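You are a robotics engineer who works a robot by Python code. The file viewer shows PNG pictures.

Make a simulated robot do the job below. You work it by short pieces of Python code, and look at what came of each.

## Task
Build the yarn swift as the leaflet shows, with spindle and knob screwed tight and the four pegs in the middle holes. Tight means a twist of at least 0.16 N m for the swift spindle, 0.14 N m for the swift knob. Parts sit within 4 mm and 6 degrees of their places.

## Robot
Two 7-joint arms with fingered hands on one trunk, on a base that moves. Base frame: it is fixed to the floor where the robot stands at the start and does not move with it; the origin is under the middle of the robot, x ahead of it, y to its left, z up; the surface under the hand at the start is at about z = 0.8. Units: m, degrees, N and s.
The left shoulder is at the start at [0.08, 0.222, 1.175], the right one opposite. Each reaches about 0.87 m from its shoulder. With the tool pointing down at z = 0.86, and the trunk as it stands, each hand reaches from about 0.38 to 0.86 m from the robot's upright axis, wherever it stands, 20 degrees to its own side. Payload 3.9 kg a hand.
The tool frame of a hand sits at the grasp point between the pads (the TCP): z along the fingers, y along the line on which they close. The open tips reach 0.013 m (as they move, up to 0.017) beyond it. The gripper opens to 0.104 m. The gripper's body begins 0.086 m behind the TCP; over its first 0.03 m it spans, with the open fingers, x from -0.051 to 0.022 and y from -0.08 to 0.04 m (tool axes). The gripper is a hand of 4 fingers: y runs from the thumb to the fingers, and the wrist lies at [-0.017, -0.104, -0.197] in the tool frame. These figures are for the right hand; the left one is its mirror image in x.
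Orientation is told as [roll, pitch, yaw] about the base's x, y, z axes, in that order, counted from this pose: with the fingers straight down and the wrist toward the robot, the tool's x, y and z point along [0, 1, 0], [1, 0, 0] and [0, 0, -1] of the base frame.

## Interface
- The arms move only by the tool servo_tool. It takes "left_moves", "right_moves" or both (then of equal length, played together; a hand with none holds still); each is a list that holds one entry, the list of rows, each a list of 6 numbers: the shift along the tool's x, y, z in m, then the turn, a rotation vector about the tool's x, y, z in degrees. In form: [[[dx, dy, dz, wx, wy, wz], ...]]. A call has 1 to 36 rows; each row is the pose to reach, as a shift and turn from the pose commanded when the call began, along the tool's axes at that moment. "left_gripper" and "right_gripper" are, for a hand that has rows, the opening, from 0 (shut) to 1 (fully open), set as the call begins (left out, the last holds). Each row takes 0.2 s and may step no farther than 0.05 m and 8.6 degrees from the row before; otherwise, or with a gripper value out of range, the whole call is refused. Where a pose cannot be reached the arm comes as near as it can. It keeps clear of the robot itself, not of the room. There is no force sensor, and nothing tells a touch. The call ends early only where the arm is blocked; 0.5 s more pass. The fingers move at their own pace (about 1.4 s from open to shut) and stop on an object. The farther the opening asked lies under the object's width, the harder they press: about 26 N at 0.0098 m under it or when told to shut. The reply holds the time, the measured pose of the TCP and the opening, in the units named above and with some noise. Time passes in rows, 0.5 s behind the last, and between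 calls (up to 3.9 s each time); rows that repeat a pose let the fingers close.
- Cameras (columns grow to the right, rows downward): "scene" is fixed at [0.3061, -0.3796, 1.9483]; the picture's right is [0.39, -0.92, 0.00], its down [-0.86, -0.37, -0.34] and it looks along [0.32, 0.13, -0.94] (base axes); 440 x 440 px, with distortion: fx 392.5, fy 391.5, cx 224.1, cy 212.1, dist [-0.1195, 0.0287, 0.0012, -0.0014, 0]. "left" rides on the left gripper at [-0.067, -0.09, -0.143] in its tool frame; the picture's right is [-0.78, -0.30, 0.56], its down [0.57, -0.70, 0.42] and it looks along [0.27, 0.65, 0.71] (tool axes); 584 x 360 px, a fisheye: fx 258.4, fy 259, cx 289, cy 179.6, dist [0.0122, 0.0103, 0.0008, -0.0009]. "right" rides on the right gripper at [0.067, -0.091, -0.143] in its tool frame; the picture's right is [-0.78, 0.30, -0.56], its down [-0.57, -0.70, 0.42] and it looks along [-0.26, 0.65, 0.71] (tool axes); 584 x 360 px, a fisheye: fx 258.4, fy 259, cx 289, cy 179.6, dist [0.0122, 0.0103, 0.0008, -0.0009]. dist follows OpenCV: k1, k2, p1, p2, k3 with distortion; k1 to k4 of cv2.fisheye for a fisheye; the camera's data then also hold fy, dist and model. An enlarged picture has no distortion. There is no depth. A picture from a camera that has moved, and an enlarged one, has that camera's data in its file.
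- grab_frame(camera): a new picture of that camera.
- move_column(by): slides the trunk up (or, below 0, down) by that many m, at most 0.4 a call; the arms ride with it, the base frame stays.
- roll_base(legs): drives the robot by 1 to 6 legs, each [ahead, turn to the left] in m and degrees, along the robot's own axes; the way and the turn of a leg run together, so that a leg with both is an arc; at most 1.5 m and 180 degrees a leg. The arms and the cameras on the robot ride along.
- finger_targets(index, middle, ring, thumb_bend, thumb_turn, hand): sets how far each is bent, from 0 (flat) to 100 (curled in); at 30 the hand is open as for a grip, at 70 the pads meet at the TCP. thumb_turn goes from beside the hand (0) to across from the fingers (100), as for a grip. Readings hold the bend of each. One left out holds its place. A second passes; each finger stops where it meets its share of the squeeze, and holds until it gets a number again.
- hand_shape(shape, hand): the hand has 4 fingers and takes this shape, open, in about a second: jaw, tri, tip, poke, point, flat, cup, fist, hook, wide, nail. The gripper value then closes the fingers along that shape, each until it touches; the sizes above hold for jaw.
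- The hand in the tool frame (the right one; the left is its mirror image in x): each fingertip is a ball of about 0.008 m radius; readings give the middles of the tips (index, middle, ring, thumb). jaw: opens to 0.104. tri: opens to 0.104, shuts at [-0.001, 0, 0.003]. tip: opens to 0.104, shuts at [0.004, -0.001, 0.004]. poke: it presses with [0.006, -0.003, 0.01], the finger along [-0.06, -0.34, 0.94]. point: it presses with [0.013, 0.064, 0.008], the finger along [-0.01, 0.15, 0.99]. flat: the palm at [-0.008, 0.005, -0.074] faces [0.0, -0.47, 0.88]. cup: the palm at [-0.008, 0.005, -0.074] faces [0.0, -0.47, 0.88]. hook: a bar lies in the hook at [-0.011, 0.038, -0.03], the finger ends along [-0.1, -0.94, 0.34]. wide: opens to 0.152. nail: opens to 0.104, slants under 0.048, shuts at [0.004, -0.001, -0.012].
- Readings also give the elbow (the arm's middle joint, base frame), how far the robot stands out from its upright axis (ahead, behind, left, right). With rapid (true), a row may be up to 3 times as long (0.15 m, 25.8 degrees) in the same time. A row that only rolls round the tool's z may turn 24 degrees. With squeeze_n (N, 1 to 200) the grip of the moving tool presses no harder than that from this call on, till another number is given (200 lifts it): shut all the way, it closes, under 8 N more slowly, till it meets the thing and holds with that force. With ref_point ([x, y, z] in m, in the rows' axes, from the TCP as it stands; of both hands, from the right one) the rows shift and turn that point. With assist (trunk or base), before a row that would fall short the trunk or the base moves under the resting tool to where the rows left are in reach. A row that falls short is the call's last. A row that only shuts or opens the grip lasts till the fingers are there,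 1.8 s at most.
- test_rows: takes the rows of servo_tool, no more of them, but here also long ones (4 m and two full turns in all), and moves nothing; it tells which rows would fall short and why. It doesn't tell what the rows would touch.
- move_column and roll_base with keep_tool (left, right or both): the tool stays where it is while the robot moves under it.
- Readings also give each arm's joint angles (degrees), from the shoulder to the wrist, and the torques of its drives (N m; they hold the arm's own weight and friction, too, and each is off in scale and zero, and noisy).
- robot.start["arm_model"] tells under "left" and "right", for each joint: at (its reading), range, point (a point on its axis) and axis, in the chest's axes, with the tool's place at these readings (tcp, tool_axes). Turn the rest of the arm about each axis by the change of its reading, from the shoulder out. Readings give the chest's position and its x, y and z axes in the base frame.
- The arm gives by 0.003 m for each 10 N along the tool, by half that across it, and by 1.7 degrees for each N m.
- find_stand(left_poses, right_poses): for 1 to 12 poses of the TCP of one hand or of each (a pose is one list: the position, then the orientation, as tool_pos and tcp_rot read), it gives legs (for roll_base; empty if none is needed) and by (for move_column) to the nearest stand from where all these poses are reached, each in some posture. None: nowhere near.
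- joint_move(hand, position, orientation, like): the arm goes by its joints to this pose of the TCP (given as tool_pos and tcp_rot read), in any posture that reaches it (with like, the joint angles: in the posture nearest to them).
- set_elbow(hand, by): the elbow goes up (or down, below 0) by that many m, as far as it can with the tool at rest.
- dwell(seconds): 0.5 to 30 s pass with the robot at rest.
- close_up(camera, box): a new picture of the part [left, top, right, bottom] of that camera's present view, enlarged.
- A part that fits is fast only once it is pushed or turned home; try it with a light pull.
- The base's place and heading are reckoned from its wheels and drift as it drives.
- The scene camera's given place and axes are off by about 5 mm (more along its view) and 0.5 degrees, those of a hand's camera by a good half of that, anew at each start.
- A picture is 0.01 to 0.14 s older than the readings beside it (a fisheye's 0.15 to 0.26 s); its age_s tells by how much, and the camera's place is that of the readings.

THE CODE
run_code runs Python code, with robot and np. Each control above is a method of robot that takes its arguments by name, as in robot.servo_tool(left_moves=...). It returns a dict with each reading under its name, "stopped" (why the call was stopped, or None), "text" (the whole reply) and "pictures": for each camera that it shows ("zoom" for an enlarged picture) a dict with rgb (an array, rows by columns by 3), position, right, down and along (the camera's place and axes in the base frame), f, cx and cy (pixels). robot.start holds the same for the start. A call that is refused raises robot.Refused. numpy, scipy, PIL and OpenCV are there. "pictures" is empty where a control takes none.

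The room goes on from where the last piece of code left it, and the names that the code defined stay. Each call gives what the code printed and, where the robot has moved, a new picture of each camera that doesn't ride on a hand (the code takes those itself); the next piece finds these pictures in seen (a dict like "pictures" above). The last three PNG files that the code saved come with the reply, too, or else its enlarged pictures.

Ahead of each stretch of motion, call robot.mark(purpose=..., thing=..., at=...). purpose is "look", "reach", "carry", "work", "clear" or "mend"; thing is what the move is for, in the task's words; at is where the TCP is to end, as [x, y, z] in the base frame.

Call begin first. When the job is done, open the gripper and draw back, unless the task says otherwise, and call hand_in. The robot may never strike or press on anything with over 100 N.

Request:
begin()

```text
The code runs in /workdir/runs/start0.
time_s: 0.0
left_tool_pos: [0.4915, 0.1364, 1.0262]
left_tcp_rot: [0.1, 0.1, 0.0]
left_grip_width: 0.1036
left_shape: jaw
left_bend: [30.0, 30.0, 30.0, 30.0, 98.0]
left_fingertips: [[-0.0113, 0.0596, 0.0035], [0.0106, 0.0598, 0.004], [0.035, 0.06, 0.0], [0.0001, -0.0608, 0.001]]
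left_joint angles: [29.6, 31.1, -24.2, 136.5, 23.3, -114.5, 48.6]
left_joint torques: [8.41, 2.17, 7.74, 4.74, -1.17, 0.34, 0.14]
left_elbow: [0.2445, 0.3473, 0.968]
right_tool_pos: [0.5021, -0.275, 1.0375]
right_tcp_rot: [0.0, 0.0, 0.0]
right_grip_width: 0.1038
right_shape: jaw
right_bend: [30.0, 30.0, 30.0, 30.0, 98.0]
right_fingertips: [[0.0117, 0.0587, 0.0033], [-0.0113, 0.0598, 0.0038], [-0.0347, 0.0599, -0.0002], [0.0001, -0.0601, 0.0006]]
right_joint angles: [21.0, 27.3, 2.5, 134.0, 26.5, -114.3, 22.8]
right_joint torques: [11.75, 4.33, 3.33, 4.98, -0.6, 0.79, 0.22]
right_elbow: [0.2096, -0.3473, 0.9428]
trunk travel left (down, up): [-0.625, 0.315]
robot x, y, heading: [-0.0024, -0.0001, -0.1]
stands out: [0.579, 0.235, 0.422, 0.417]
chest position: [-0.0002, -0.0, 1.1712]
chest axes: [[1.0, 0.0, -0.0002], [0.0, 1.0, 0.0], [0.0002, 0.0, 1.0]]
at 0 s; pictures: scene
```

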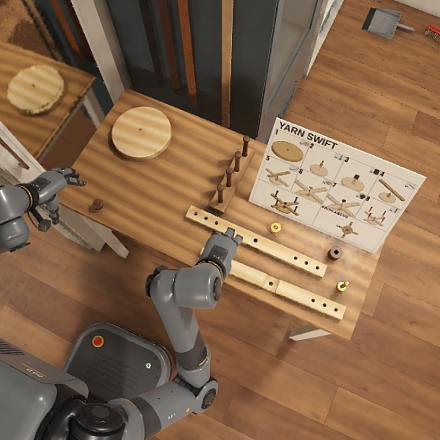

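```python
import numpy as np, cv2
from PIL import Image
print(robot.start.keys())
print(robot.start['pictures']['scene'].keys())
r=robot.close_up(camera='scene',box=[245,105,430,260])
p=r['pictures']['zoom']; print({k:v for k,v in p.items() if k!='rgb'}, p['rgb'].shape)
Image.fromarray(p['rgb']).save('a.png')
r=robot.grab_frame(camera='left'); Image.fromarray(r['pictures']['left']['rgb']).save('l.png')
r=robot.grab_frame(camera='right'); Image.fromarray(r['pictures']['right']['rgb']).save('r.png')
print(r['text'])
print(robot.start['arm_model'])
```

```text
dict_keys(['stopped', 'text', 'time_s', 'left_tool_pos', 'left_tcp_rot', 'left_grip_width', 'left_shape', 'left_bend', 'left_fingertips', 'left_joint angles', 'left_joint torques', 'left_elbow', 'right_tool_pos', 'right_tcp_rot', 'right_grip_width', 'right_shape', 'right_bend', 'right_fingertips', 'right_joint angles', 'right_joint torques', 'right_elbow', 'trunk travel left (down, up)', 'robot x, y, heading', 'stands out', 'chest position', 'chest axes', 'pictures', 'arm_model'])
dict_keys(['position', 'right', 'down', 'along', 'f', 'cx', 'cy', 'fy', 'dist', 'model', 'age_s', 'rgb'])
{'position': array([ 0.3061, -0.3796,  1.9483]), 'right': array([ 0.3889, -0.9213,  0.    ]), 'down': array([-0.865 , -0.3651, -0.3441]), 'along': array([ 0.317 ,  0.1338, -0.9389]), 'f': 887.5, 'cx': -47.5, 'cy': 290.9, 'age_s': 0.059} (440, 440, 3)
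taken
{'left': {'at': [29.61, 31.1, -24.16, 136.53, 23.27, -114.5, 48.64], 'range': [[-66.0, 170.0], [-23.0, 147.0], [-147.0, 147.0], [2.0, 144.0], [-164.0, 164.0], [-115.0, 115.0], [-172.0, 172.0]], 'point': [[0.0698, 0.1536, 0.0001], [0.08, 0.2223, 0.0026], [0.1216, 0.2638, -0.0611], [0.2437, 0.3463, -0.2031], [0.297, 0.2711, -0.1375], [0.3874, 0.1534, 0.0508], [0.4205, 0.1535, 0.0069]], 'axis': [[0.0, -0.9553, -0.2955], [0.8694, -0.146, 0.4721], [-0.4797, -0.479, 0.7352], [-0.2475, -0.73, -0.6371], [-0.2311, 0.683, -0.6928], [-0.5991, -0.661, -0.4518], [-0.6017, -0.0006, 0.7987]], 'slides': [False, False, False, False, False, False, False], 'tcp': [0.4918, 0.1368, -0.1457], 'tool_axes': [[-0.0006, 1.0, 0.0003], [1.0, 0.0006, -0.0002], [-0.0002, 0.0003, -1.0]]}, 'right': {'at': [21.02, 27.26, 2.53, 134.03, 26.53, -114.32, 22.77], 'range': [[-66.0, 170.0], [-23.0, 147.0], [-147.0, 147.0], [2.0, 144.0], [-164.0, 164.0], [-115.0, 115.0], [-172.0, 172.0]], 'point': [[0.0698, -0.1535, 0.0001], [0.0772, -0.2226, 0.0014], [0.1078, -0.2607, -0.0703], [0.207, -0.3475, -0.2268], [0.28, -0.3171, -0.1459], [0.397, -0.2921, 0.0619], [0.4302, -0.2921, 0.018]], 'axis': [[0.0, -0.9553, 0.2955], [-0.9334, -0.106, -0.3428], [0.3532, -0.4387, -0.8263], [-0.104, -0.8962, 0.4314], [0.423, 0.3527, 0.8347], [0.3091, -0.922, 0.233], [0.602, 0.0, -0.7985]], 'slides': [False, False, False, False, False, False, False], 'tcp': [0.5015, -0.2753, -0.1347], 'tool_axes': [[-0.0001, 1.0, 0.0], [1.0, 0.0001, 0.0002], [0.0002, 0.0, -1.0]]}}
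at 0 s; pictures: a.png, l.png, r.png
```

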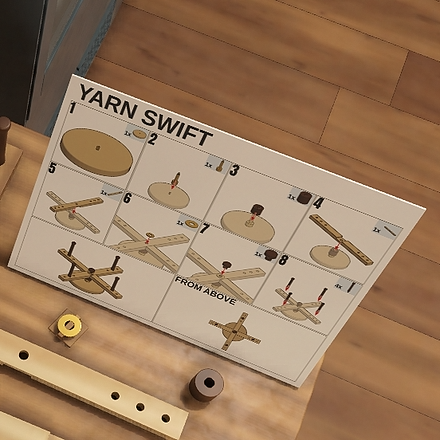

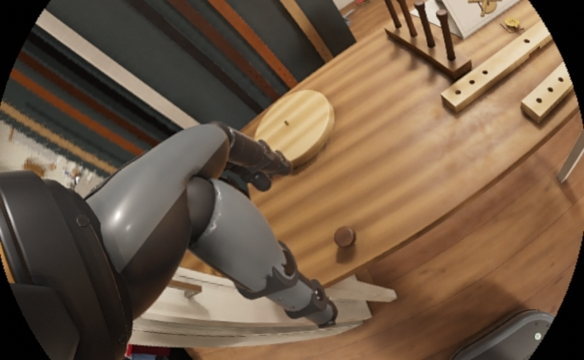

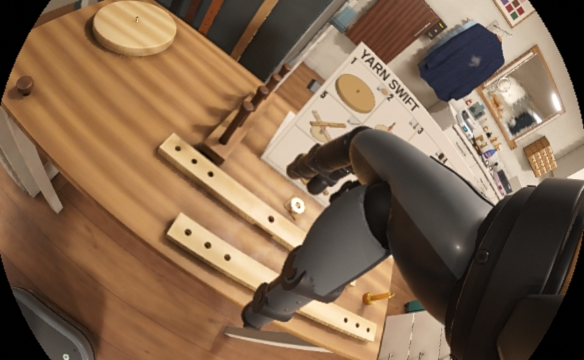

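```python
def zoom(cam,box,name=None,up=2):
    r=robot.close_up(camera=cam,box=[int(b) for b in box])
    p=r['pictures']['zoom']
    if name:
        im=Image.fromarray(p['rgb'])
        im=im.resize((im.width*up,im.height*up),Image.LANCZOS); im.save(name)
    return p
zoom('scene',[262,125,342,205],'a.png')
zoom('scene',[335,150,415,230],'b.png')
zoom('scene',[255,165,335,245],'c.png')
```

```text
at 0 s; pictures: a.png, b.png, c.png
```

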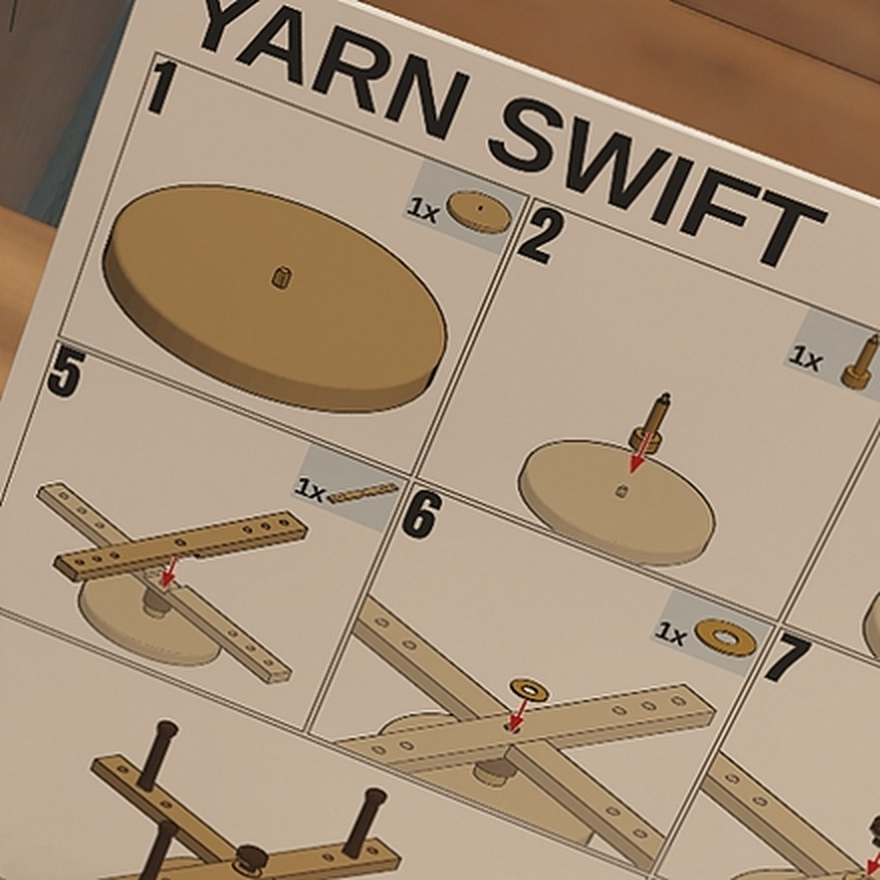

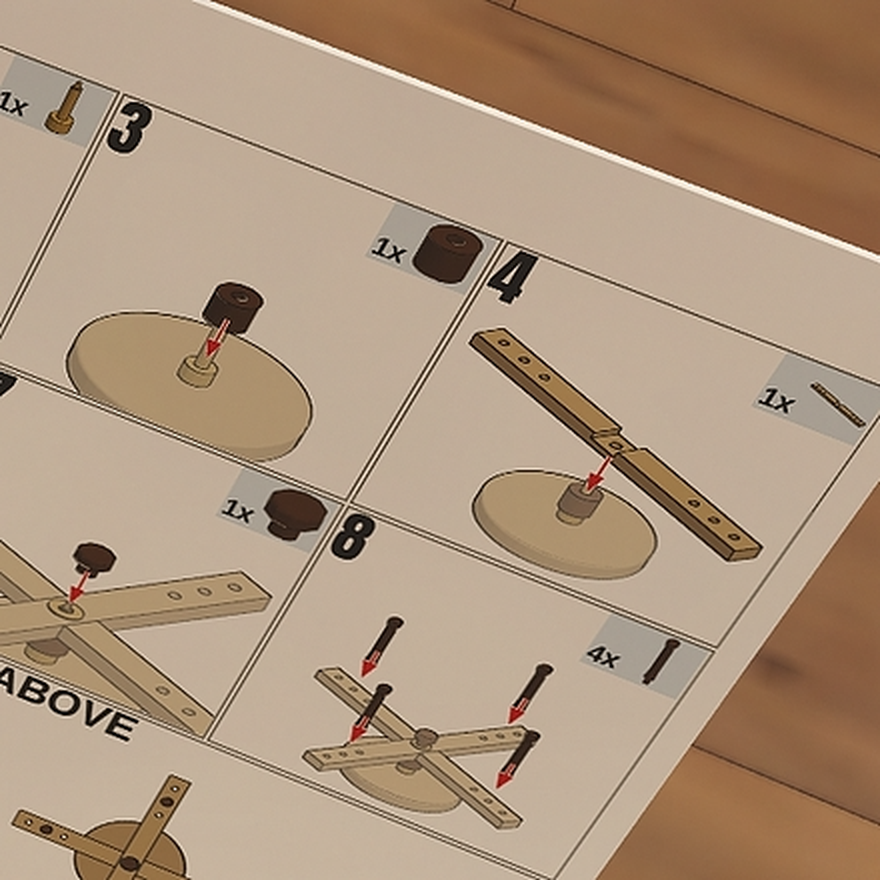

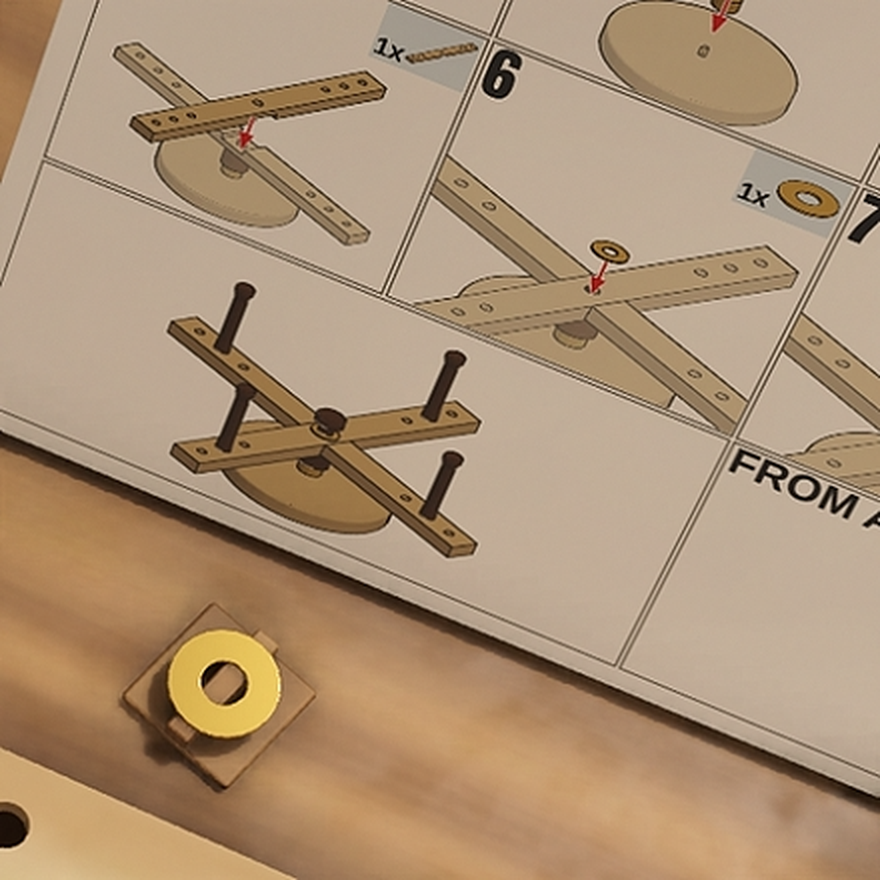

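```python
zoom('scene',[290,235,370,335],'a.png')
zoom('scene',[180,125,280,235],'b.png')
zoom('scene',[75,95,195,225],'c.png')
```

```text
at 0 s; pictures: a.png, b.png, c.png
```

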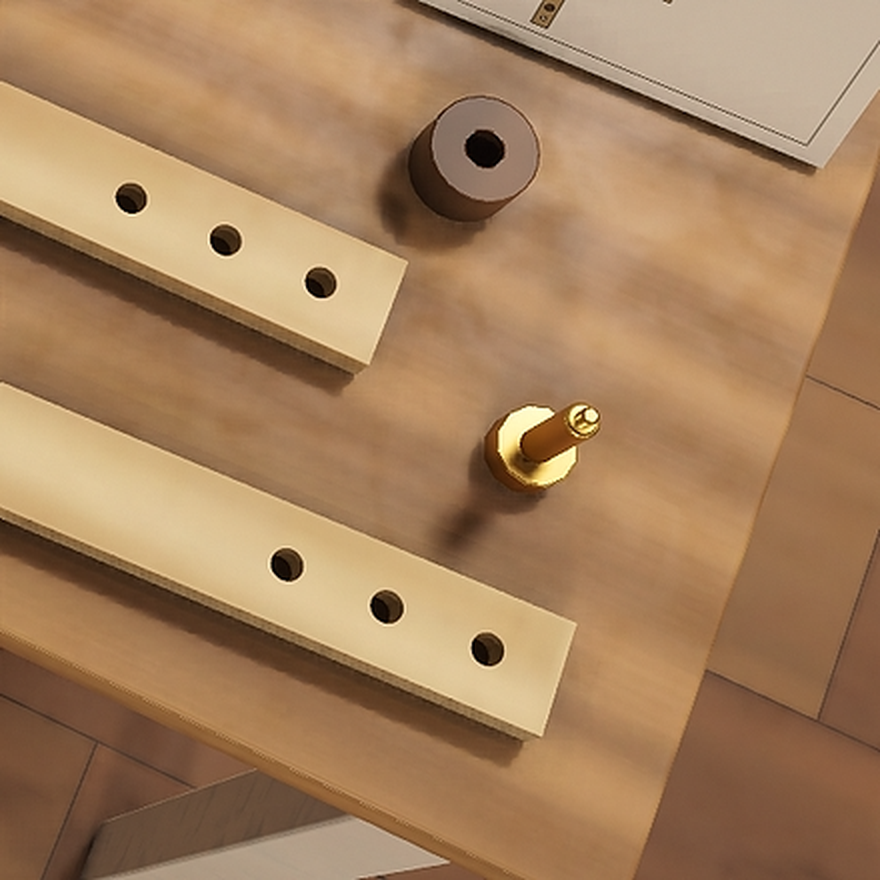

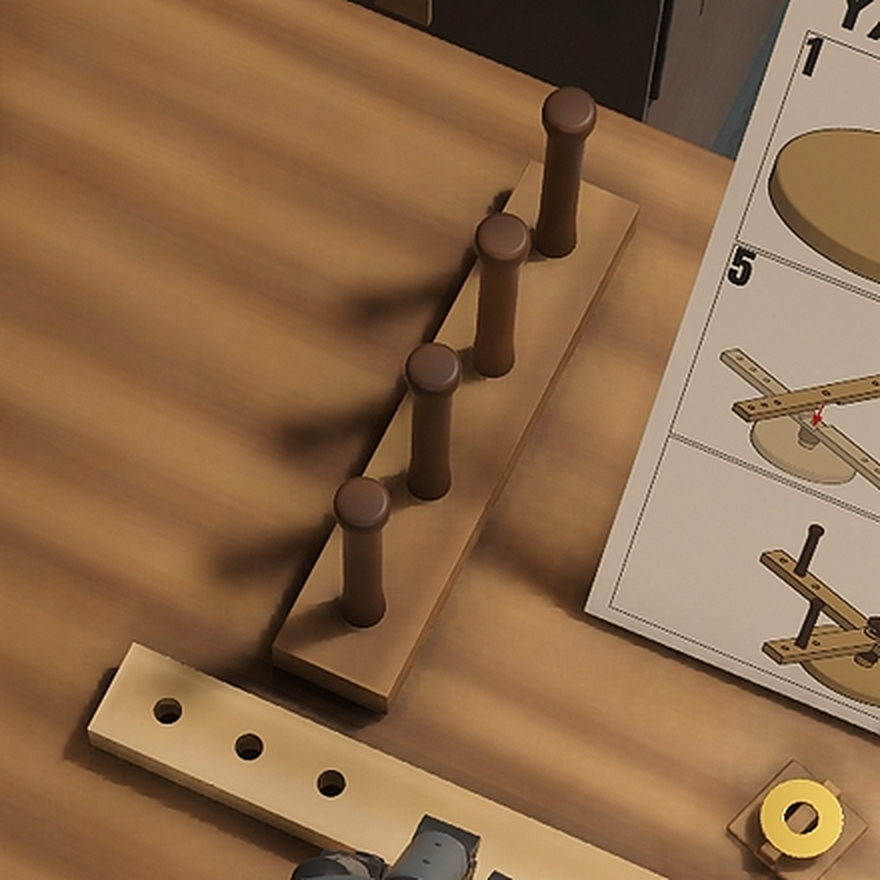

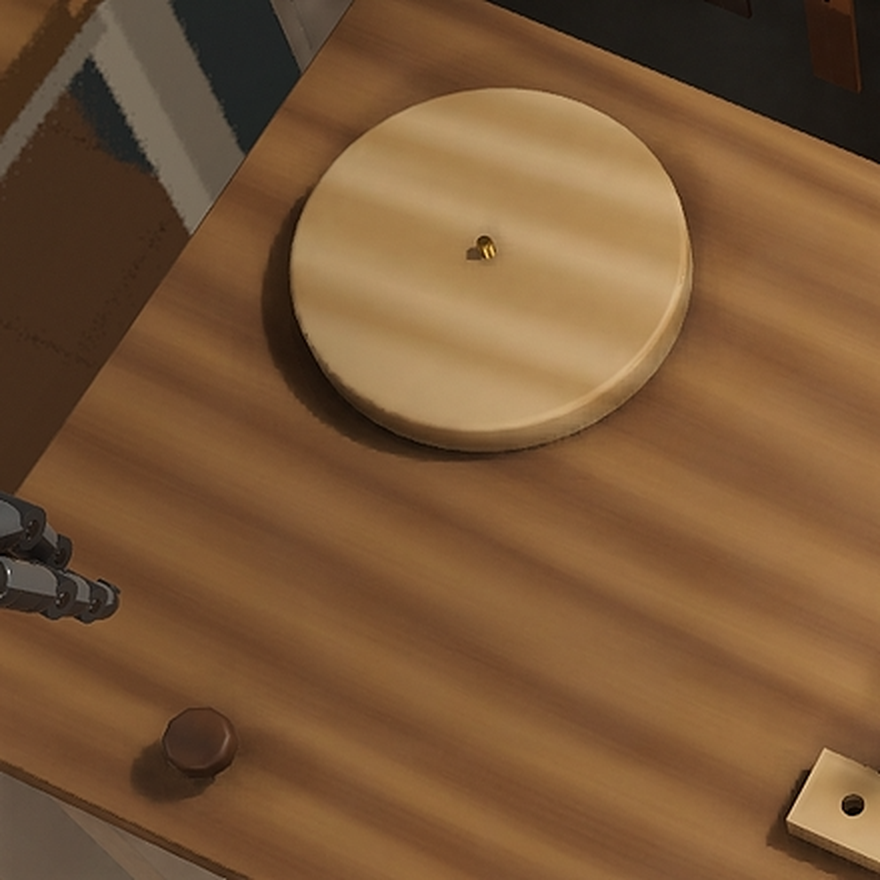

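```python
Z={}
def zoom(cam,box,name=None,up=2,key=None):
    r=robot.close_up(camera=cam,box=[int(b) for b in box])
    p=r['pictures']['zoom']; p=dict(p); p['up']=up
    if name:
        im=Image.fromarray(p['rgb'])
        im=im.resize((im.width*up,im.height*up),Image.LANCZOS); im.save(name)
    Z[key or name[:-4]]=p
    return p
def ray(p,u,v,up=None):
    # u,v in the saved (upscaled) picture
    up=p.get('up',1) if up is None else up
    u=(u+0.5)/up-0.5; v=(v+0.5)/up-0.5
    fy=p.get('fy',p['f'])
    x=(u-p['cx'])/p['f']; y=(v-p['cy'])/fy
    if 'dist' in p and p.get('model') is not None:
        d=np.array(p['dist'],float); pt=np.array([[[x,y]]],float)
        if 'fish' in str(p['model']):
            x,y=cv2.fisheye.undistortPoints(pt,np.eye(3),d[:4])[0,0]
        else:
            x,y=cv2.undistortPoints(pt,np.eye(3),d)[0,0]
    d=np.array(p['right'])*x+np.array(p['down'])*y+np.array(p['along'])
    return np.array(p['position'],float), d/np.linalg.norm(d)
def onz(p,u,v,z,up=None):
    o,d=ray(p,u,v,up); return o+d*(z-o[2])/d[2]
def proj(p,X,up=None):
    up=p.get('up',1) if up is None else up
    X=np.array(X,float)-p['position']
    c=np.array([X@p['right'],X@p['down'],X@p['along']])
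    x,y=c[0]/c[2],c[1]/c[2]
    if 'dist' in p and p.get('model') is not None:
        d=np.array(p['dist'],float)
        if 'fish' in str(p['model']):
            x,y=cv2.fisheye.distortPoints(np.array([[[x,y]]]),np.eye(3),d[:4])[0,0]
        else:
            x,y=cv2.projectPoints(np.array([[x,y,1.]]),np.zeros(3),np.zeros(3),np.eye(3),d)[0][0,0]
    u=x*p['f']+p['cx']; v=y*p.get('fy',p['f'])+p['cy']
    return np.array([(u+0.5)*up-0.5,(v+0.5)*up-0.5])
def tri(rays):
    A=np.zeros((3,3));b=np.zeros(3)
    for o,d in rays:
        M=np.eye(3)-np.outer(d,d);A+=M;b+=M@o
    X=np.linalg.solve(A,b)
    return X,[float(np.linalg.norm((np.eye(3)-np.outer(d,d))@(X-o))) for o,d in rays]
np.set_printoptions(precision=4,suppress=True)
sc=robot.start['pictures']['scene']; print({k:v for k,v in sc.items() if k!='rgb'})
p=zoom('left',[240,70,360,190],'a.png',key='L0base'); print({k:v for k,v in p.items() if k!='rgb'},p['rgb'].shape)
p=zoom('right',[80,0,200,80],'b.png',key='R0base'); print({k:v for k,v in p.items() if k!='rgb'},p['rgb'].shape)
p=zoom('right',[320,265,410,355],'c.png',key='R0sp')
```

```text
{'position': array([ 0.3061, -0.3796,  1.9483]), 'right': array([ 0.3889, -0.9213,  0.    ]), 'down': array([-0.865 , -0.3651, -0.3441]), 'along': array([ 0.317 ,  0.1338, -0.9389]), 'f': 392.5, 'cx': 224.1, 'cy': 212.1, 'fy': 391.5, 'dist': array([-0.1195,  0.0287,  0.0012, -0.0014,  0.    ]), 'model': 'radial', 'age_s': 0.059}
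{'position': array([0.4018, 0.0686, 1.1683]), 'right': array([-0.2949, -0.7769, -0.5562]), 'down': array([-0.7014,  0.5713, -0.4261]), 'along': array([ 0.6488,  0.2645, -0.7134]), 'f': 1161.1, 'cx': 236.4, 'cy': 535.7, 'age_s': 0.212, 'up': 2} (584, 584, 3)
{'position': array([ 0.4101, -0.2095,  1.182 ]), 'right': array([ 0.2958, -0.7762,  0.5568]), 'down': array([-0.7015, -0.5721, -0.4249]), 'along': array([ 0.6483, -0.2649, -0.7138]), 'f': 638.4, 'cx': 824.3, 'cy': 779.5, 'age_s': 0.193, 'up': 2} (584, 584, 3)
at 0 s; pictures: a.png, b.png, c.png
```

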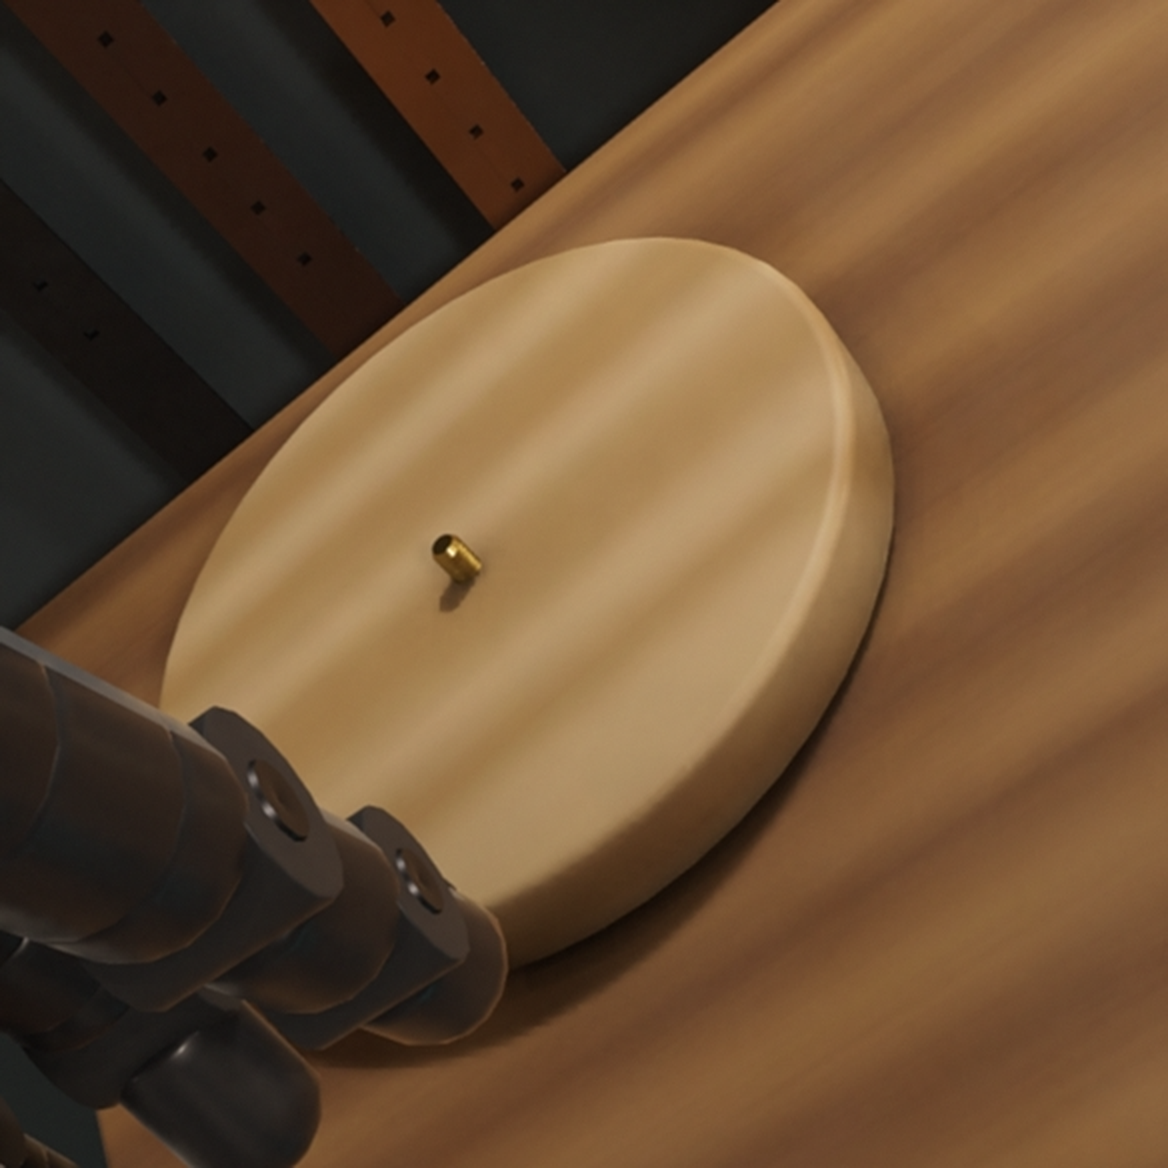

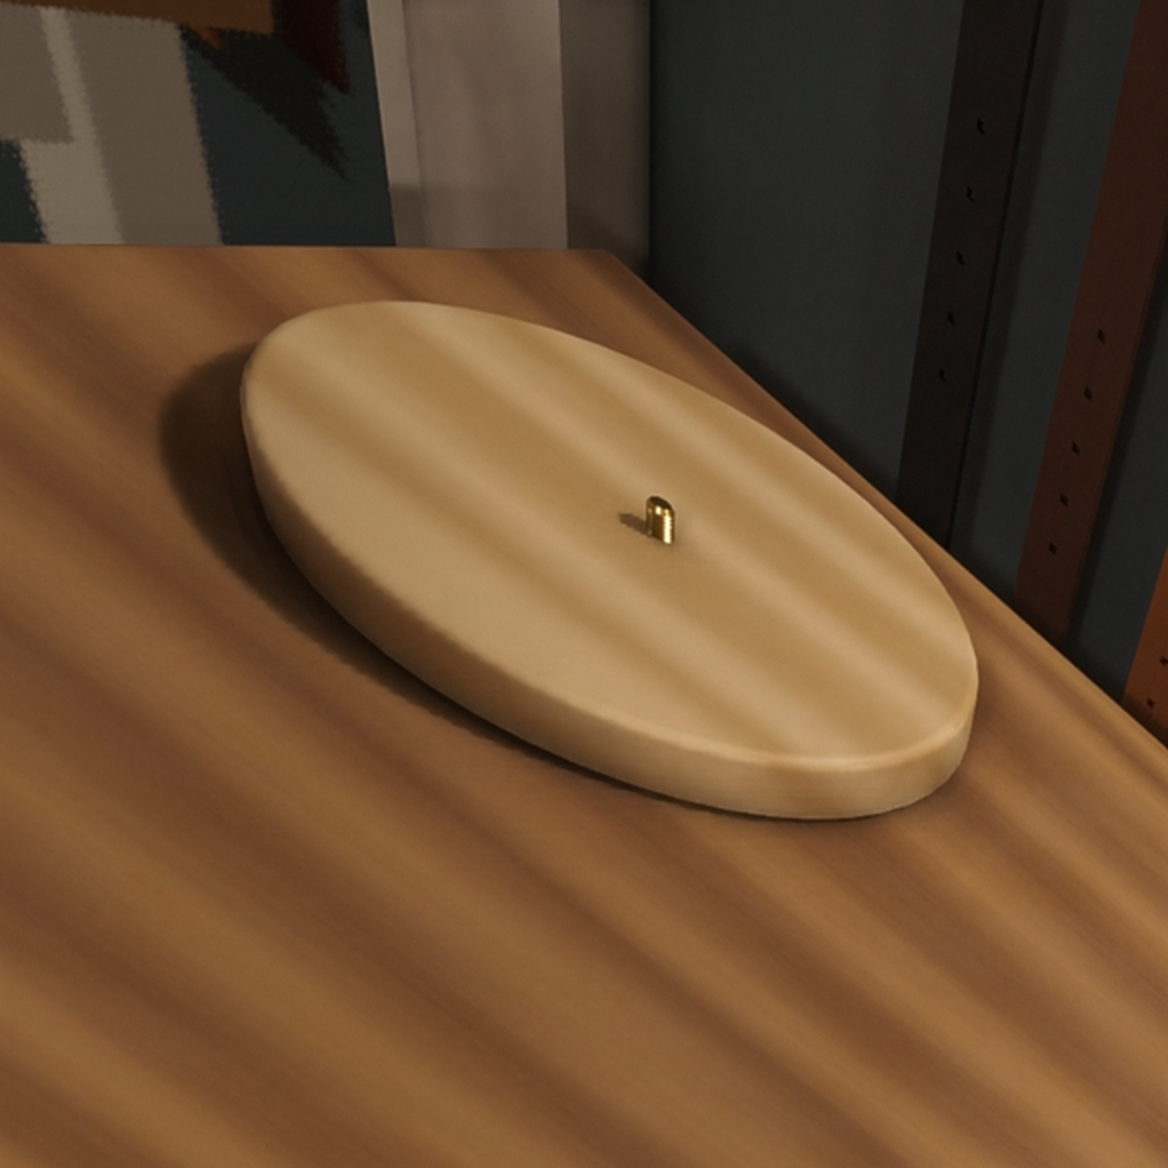

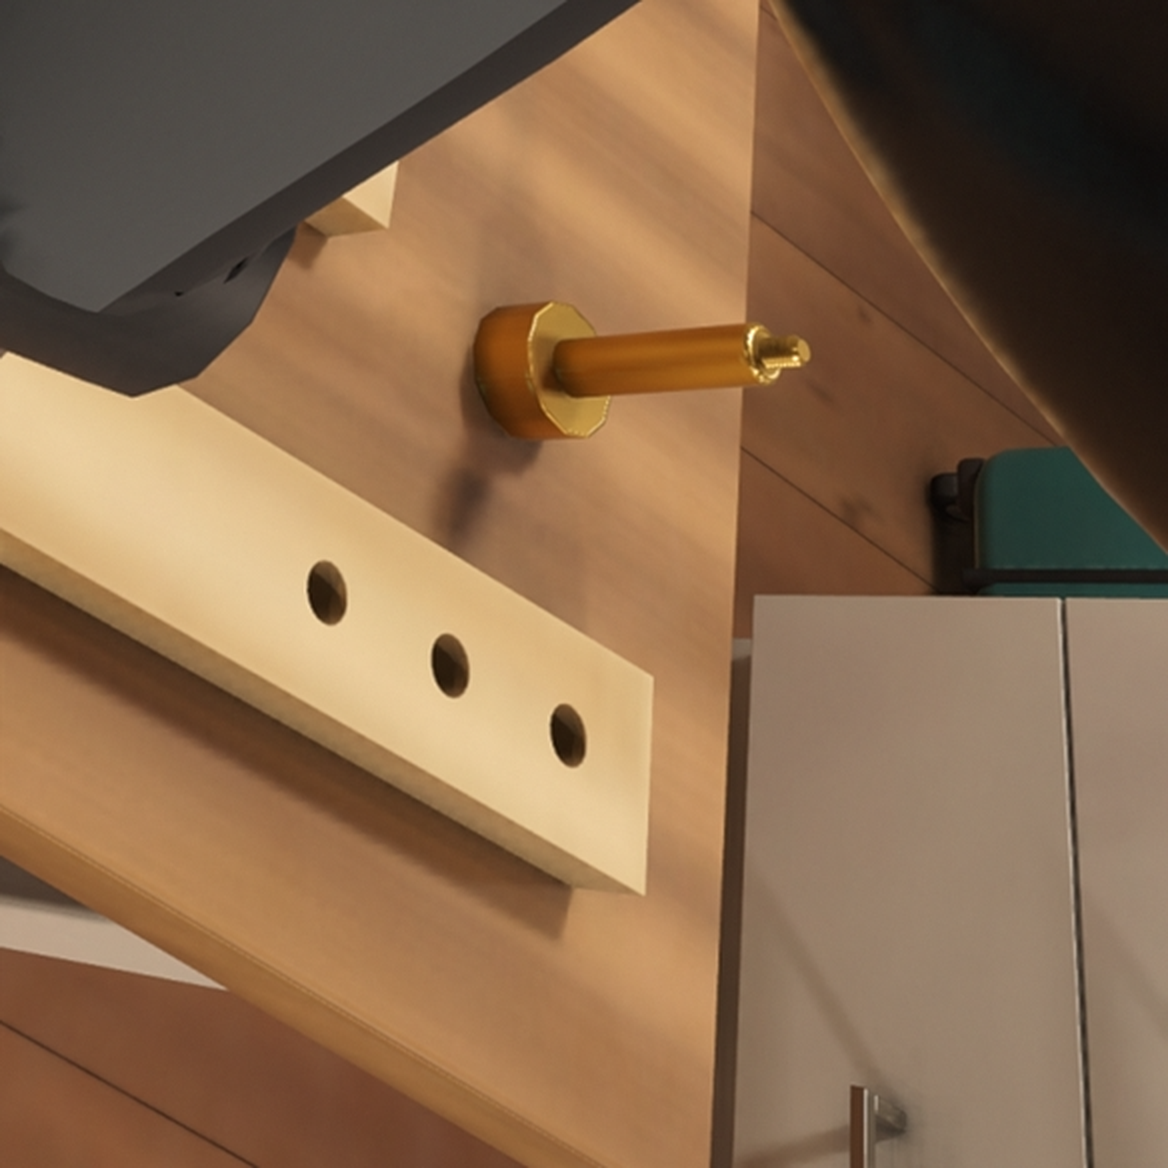

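```python
zoom('scene',[105,96,179,170],'a.png',key='S0base')
zoom('scene',[300,240,380,320],'b.png',key='S0sp')
zoom('scene',[240,245,320,325],'c.png',key='S0mid')
```

```text
at 0 s; pictures: a.png, b.png, c.png
```

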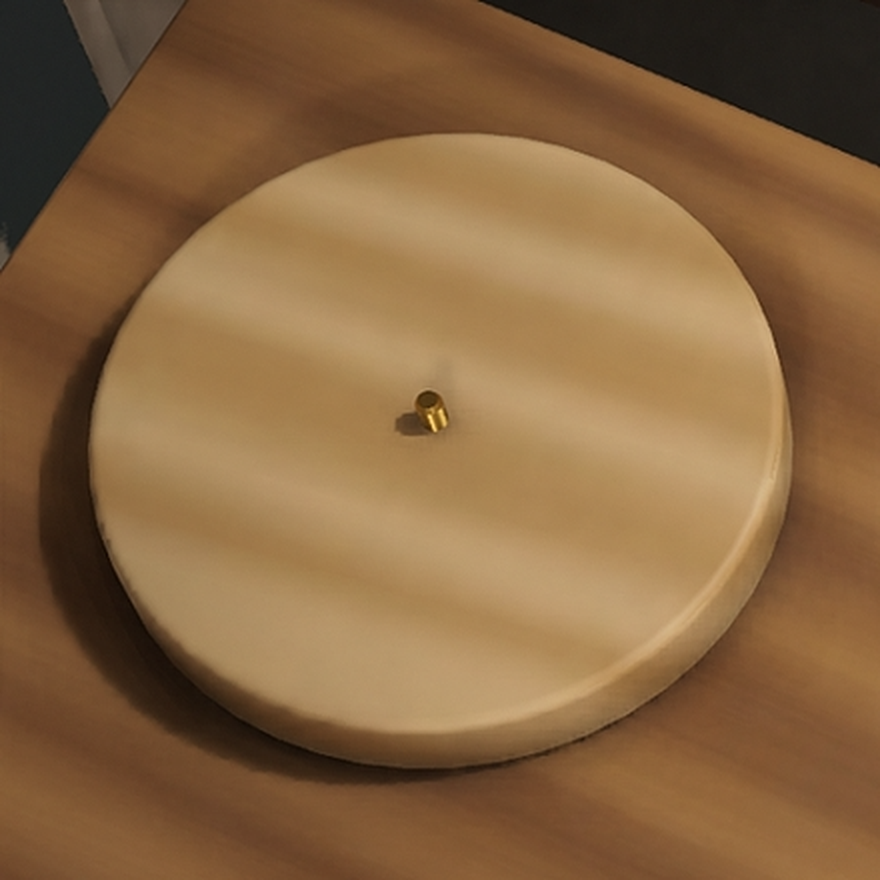

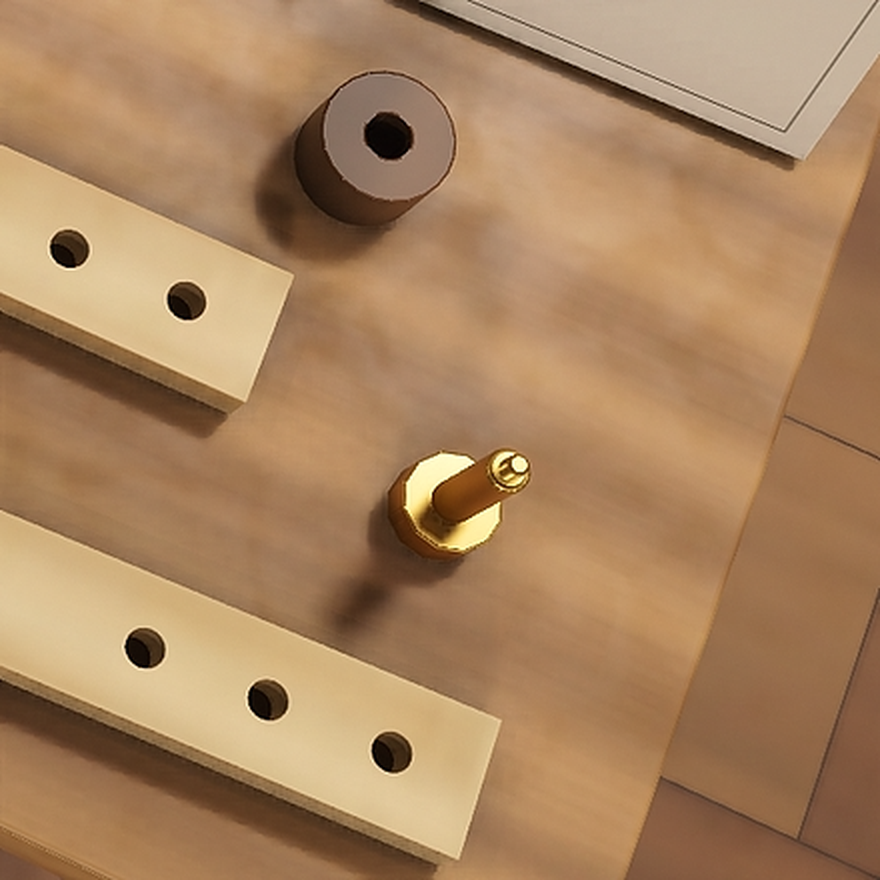

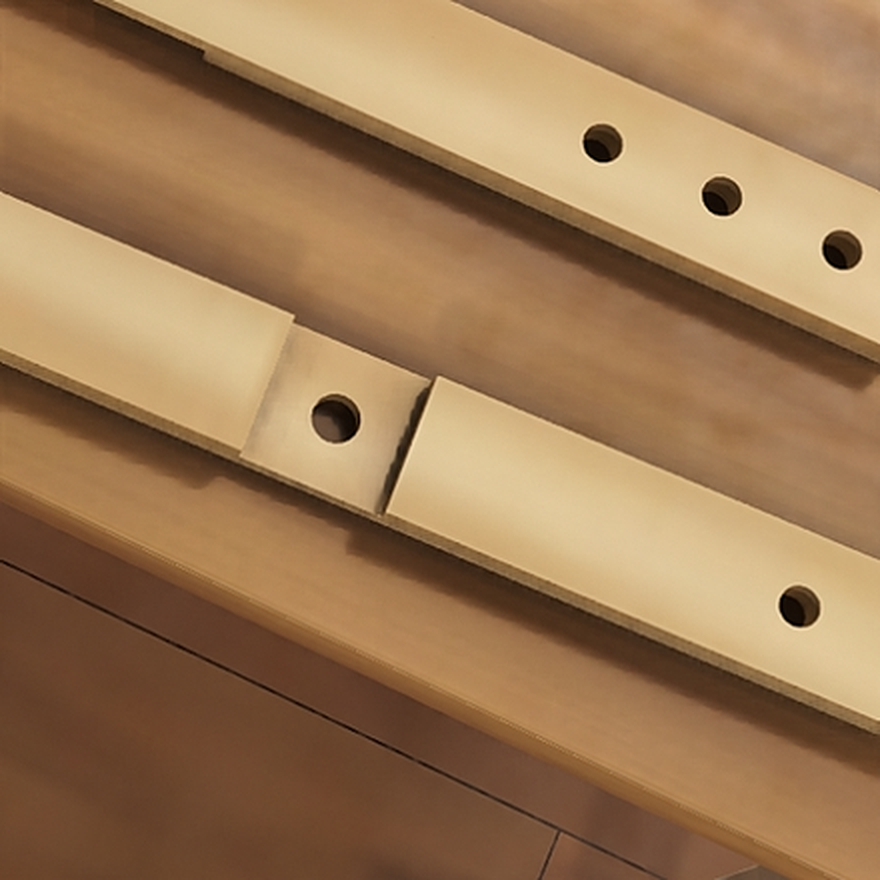

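```python
zoom('right',[150,110,320,280],'a.png',key='R0arms')
zoom('right',[190,50,310,170],'b.png',key='R0pegs')
zoom('left',[380,0,560,130],'c.png',key='L0arms')
```

```text
at 0 s; pictures: a.png, b.png, c.png
```

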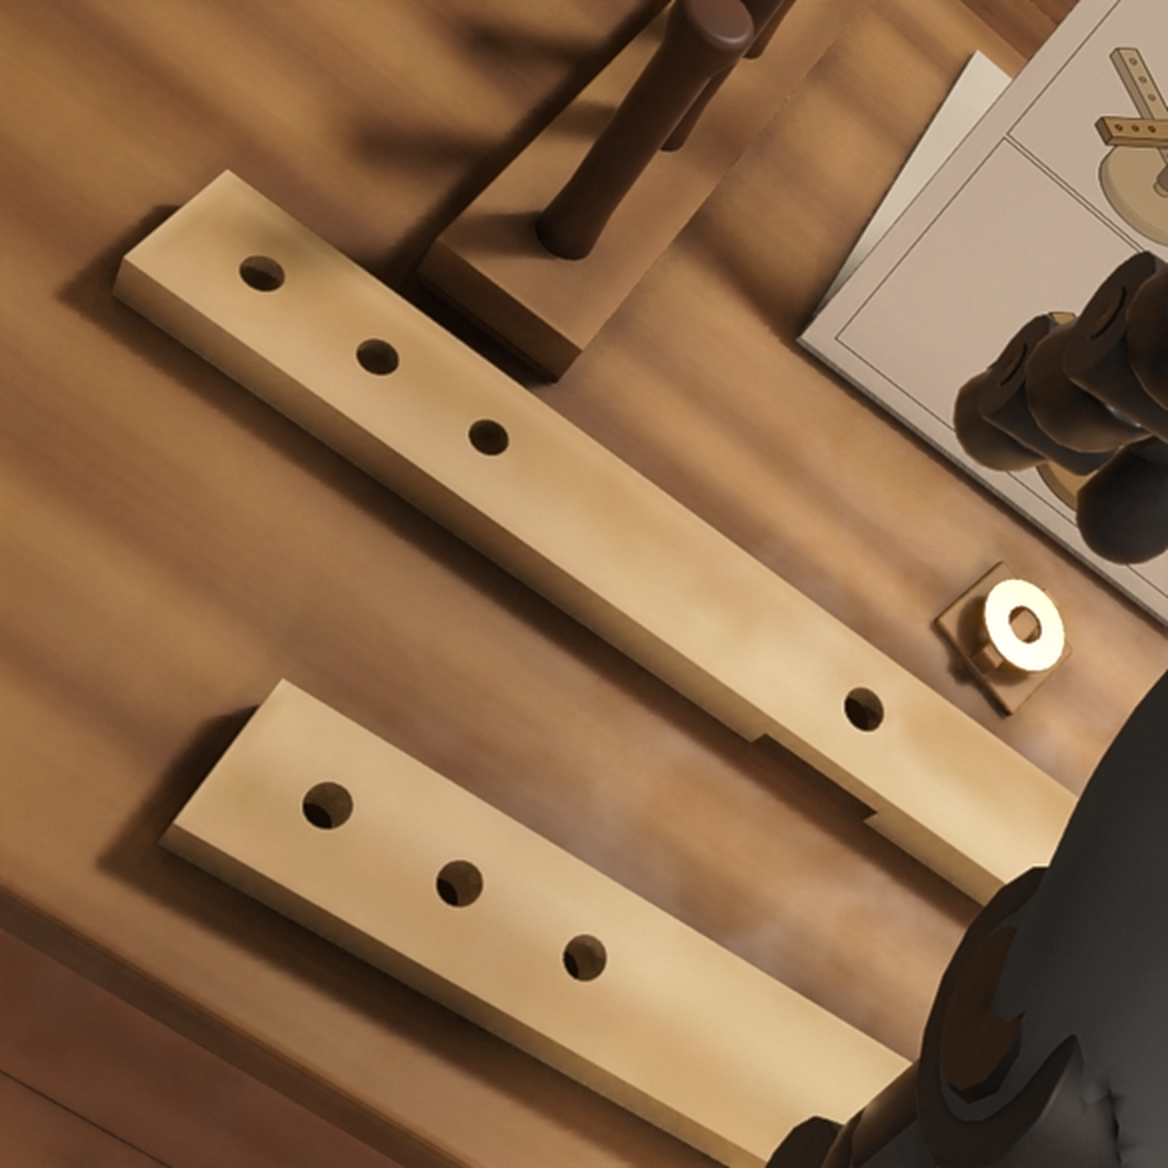

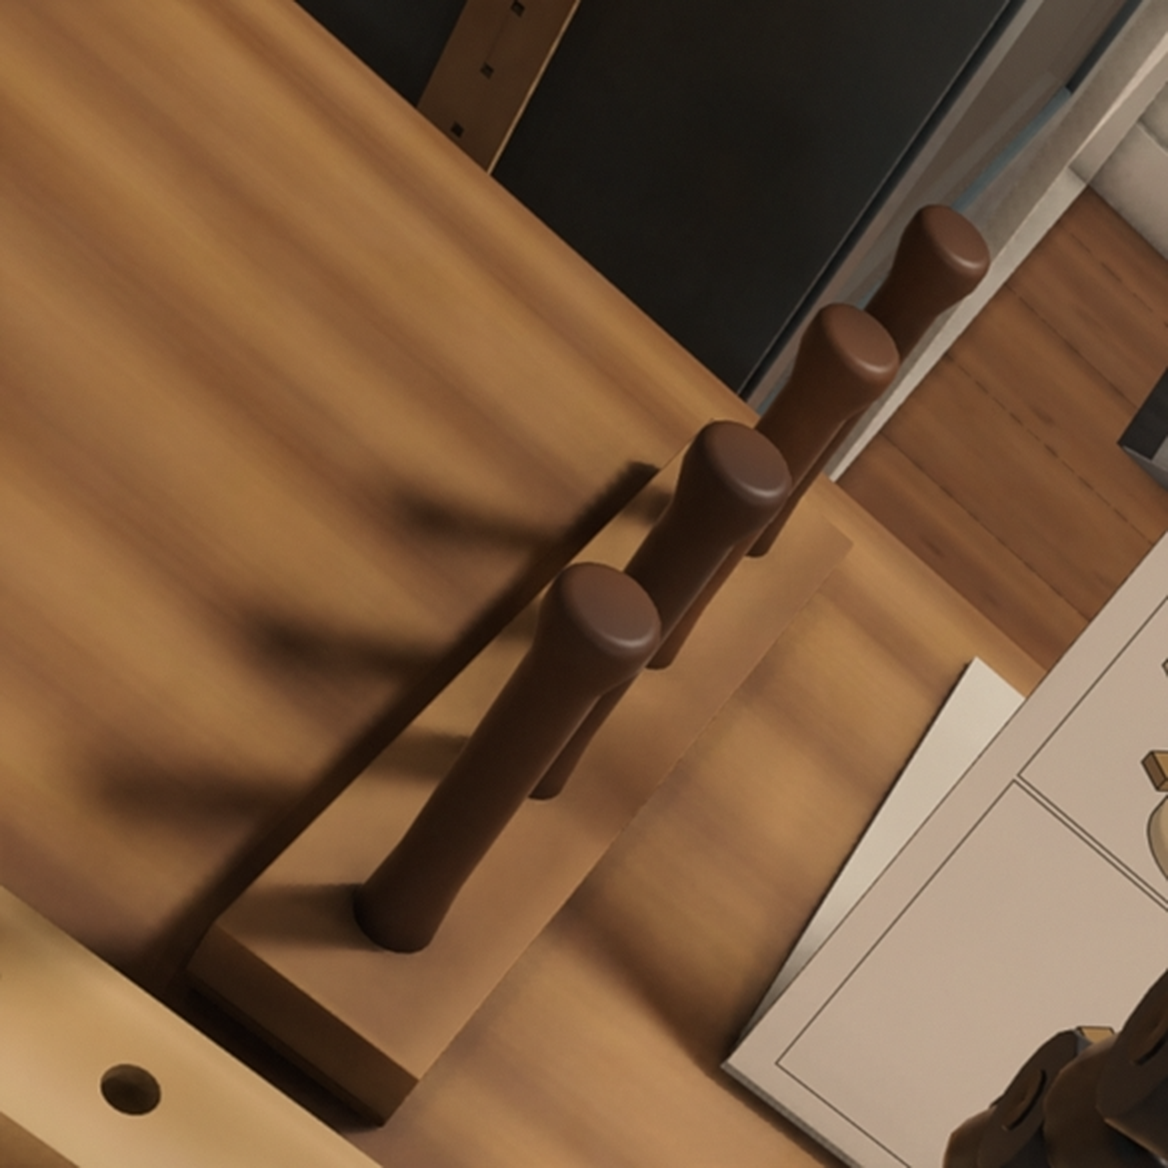

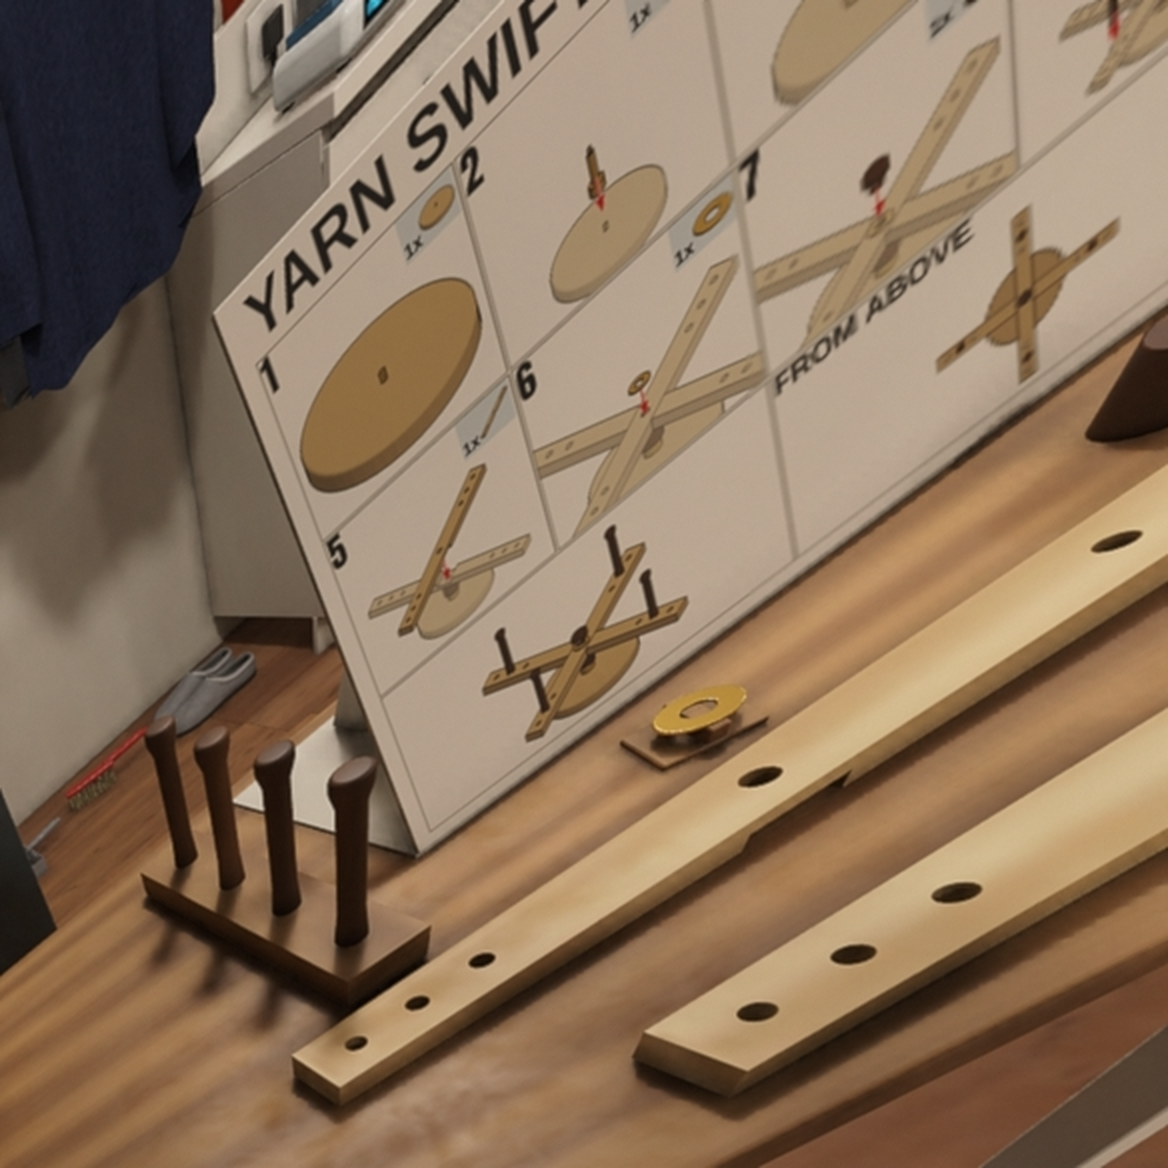

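```python
zoom('scene',[180,130,290,240],'a.png',key='S0pegs')
zoom('left',[315,207,375,267],'b.png',key='L0knob',up=1)
zoom('scene',[60,168,134,242],'c.png',key='S0knob')
```

```text
at 0 s; pictures: a.png, b.png, c.png
```

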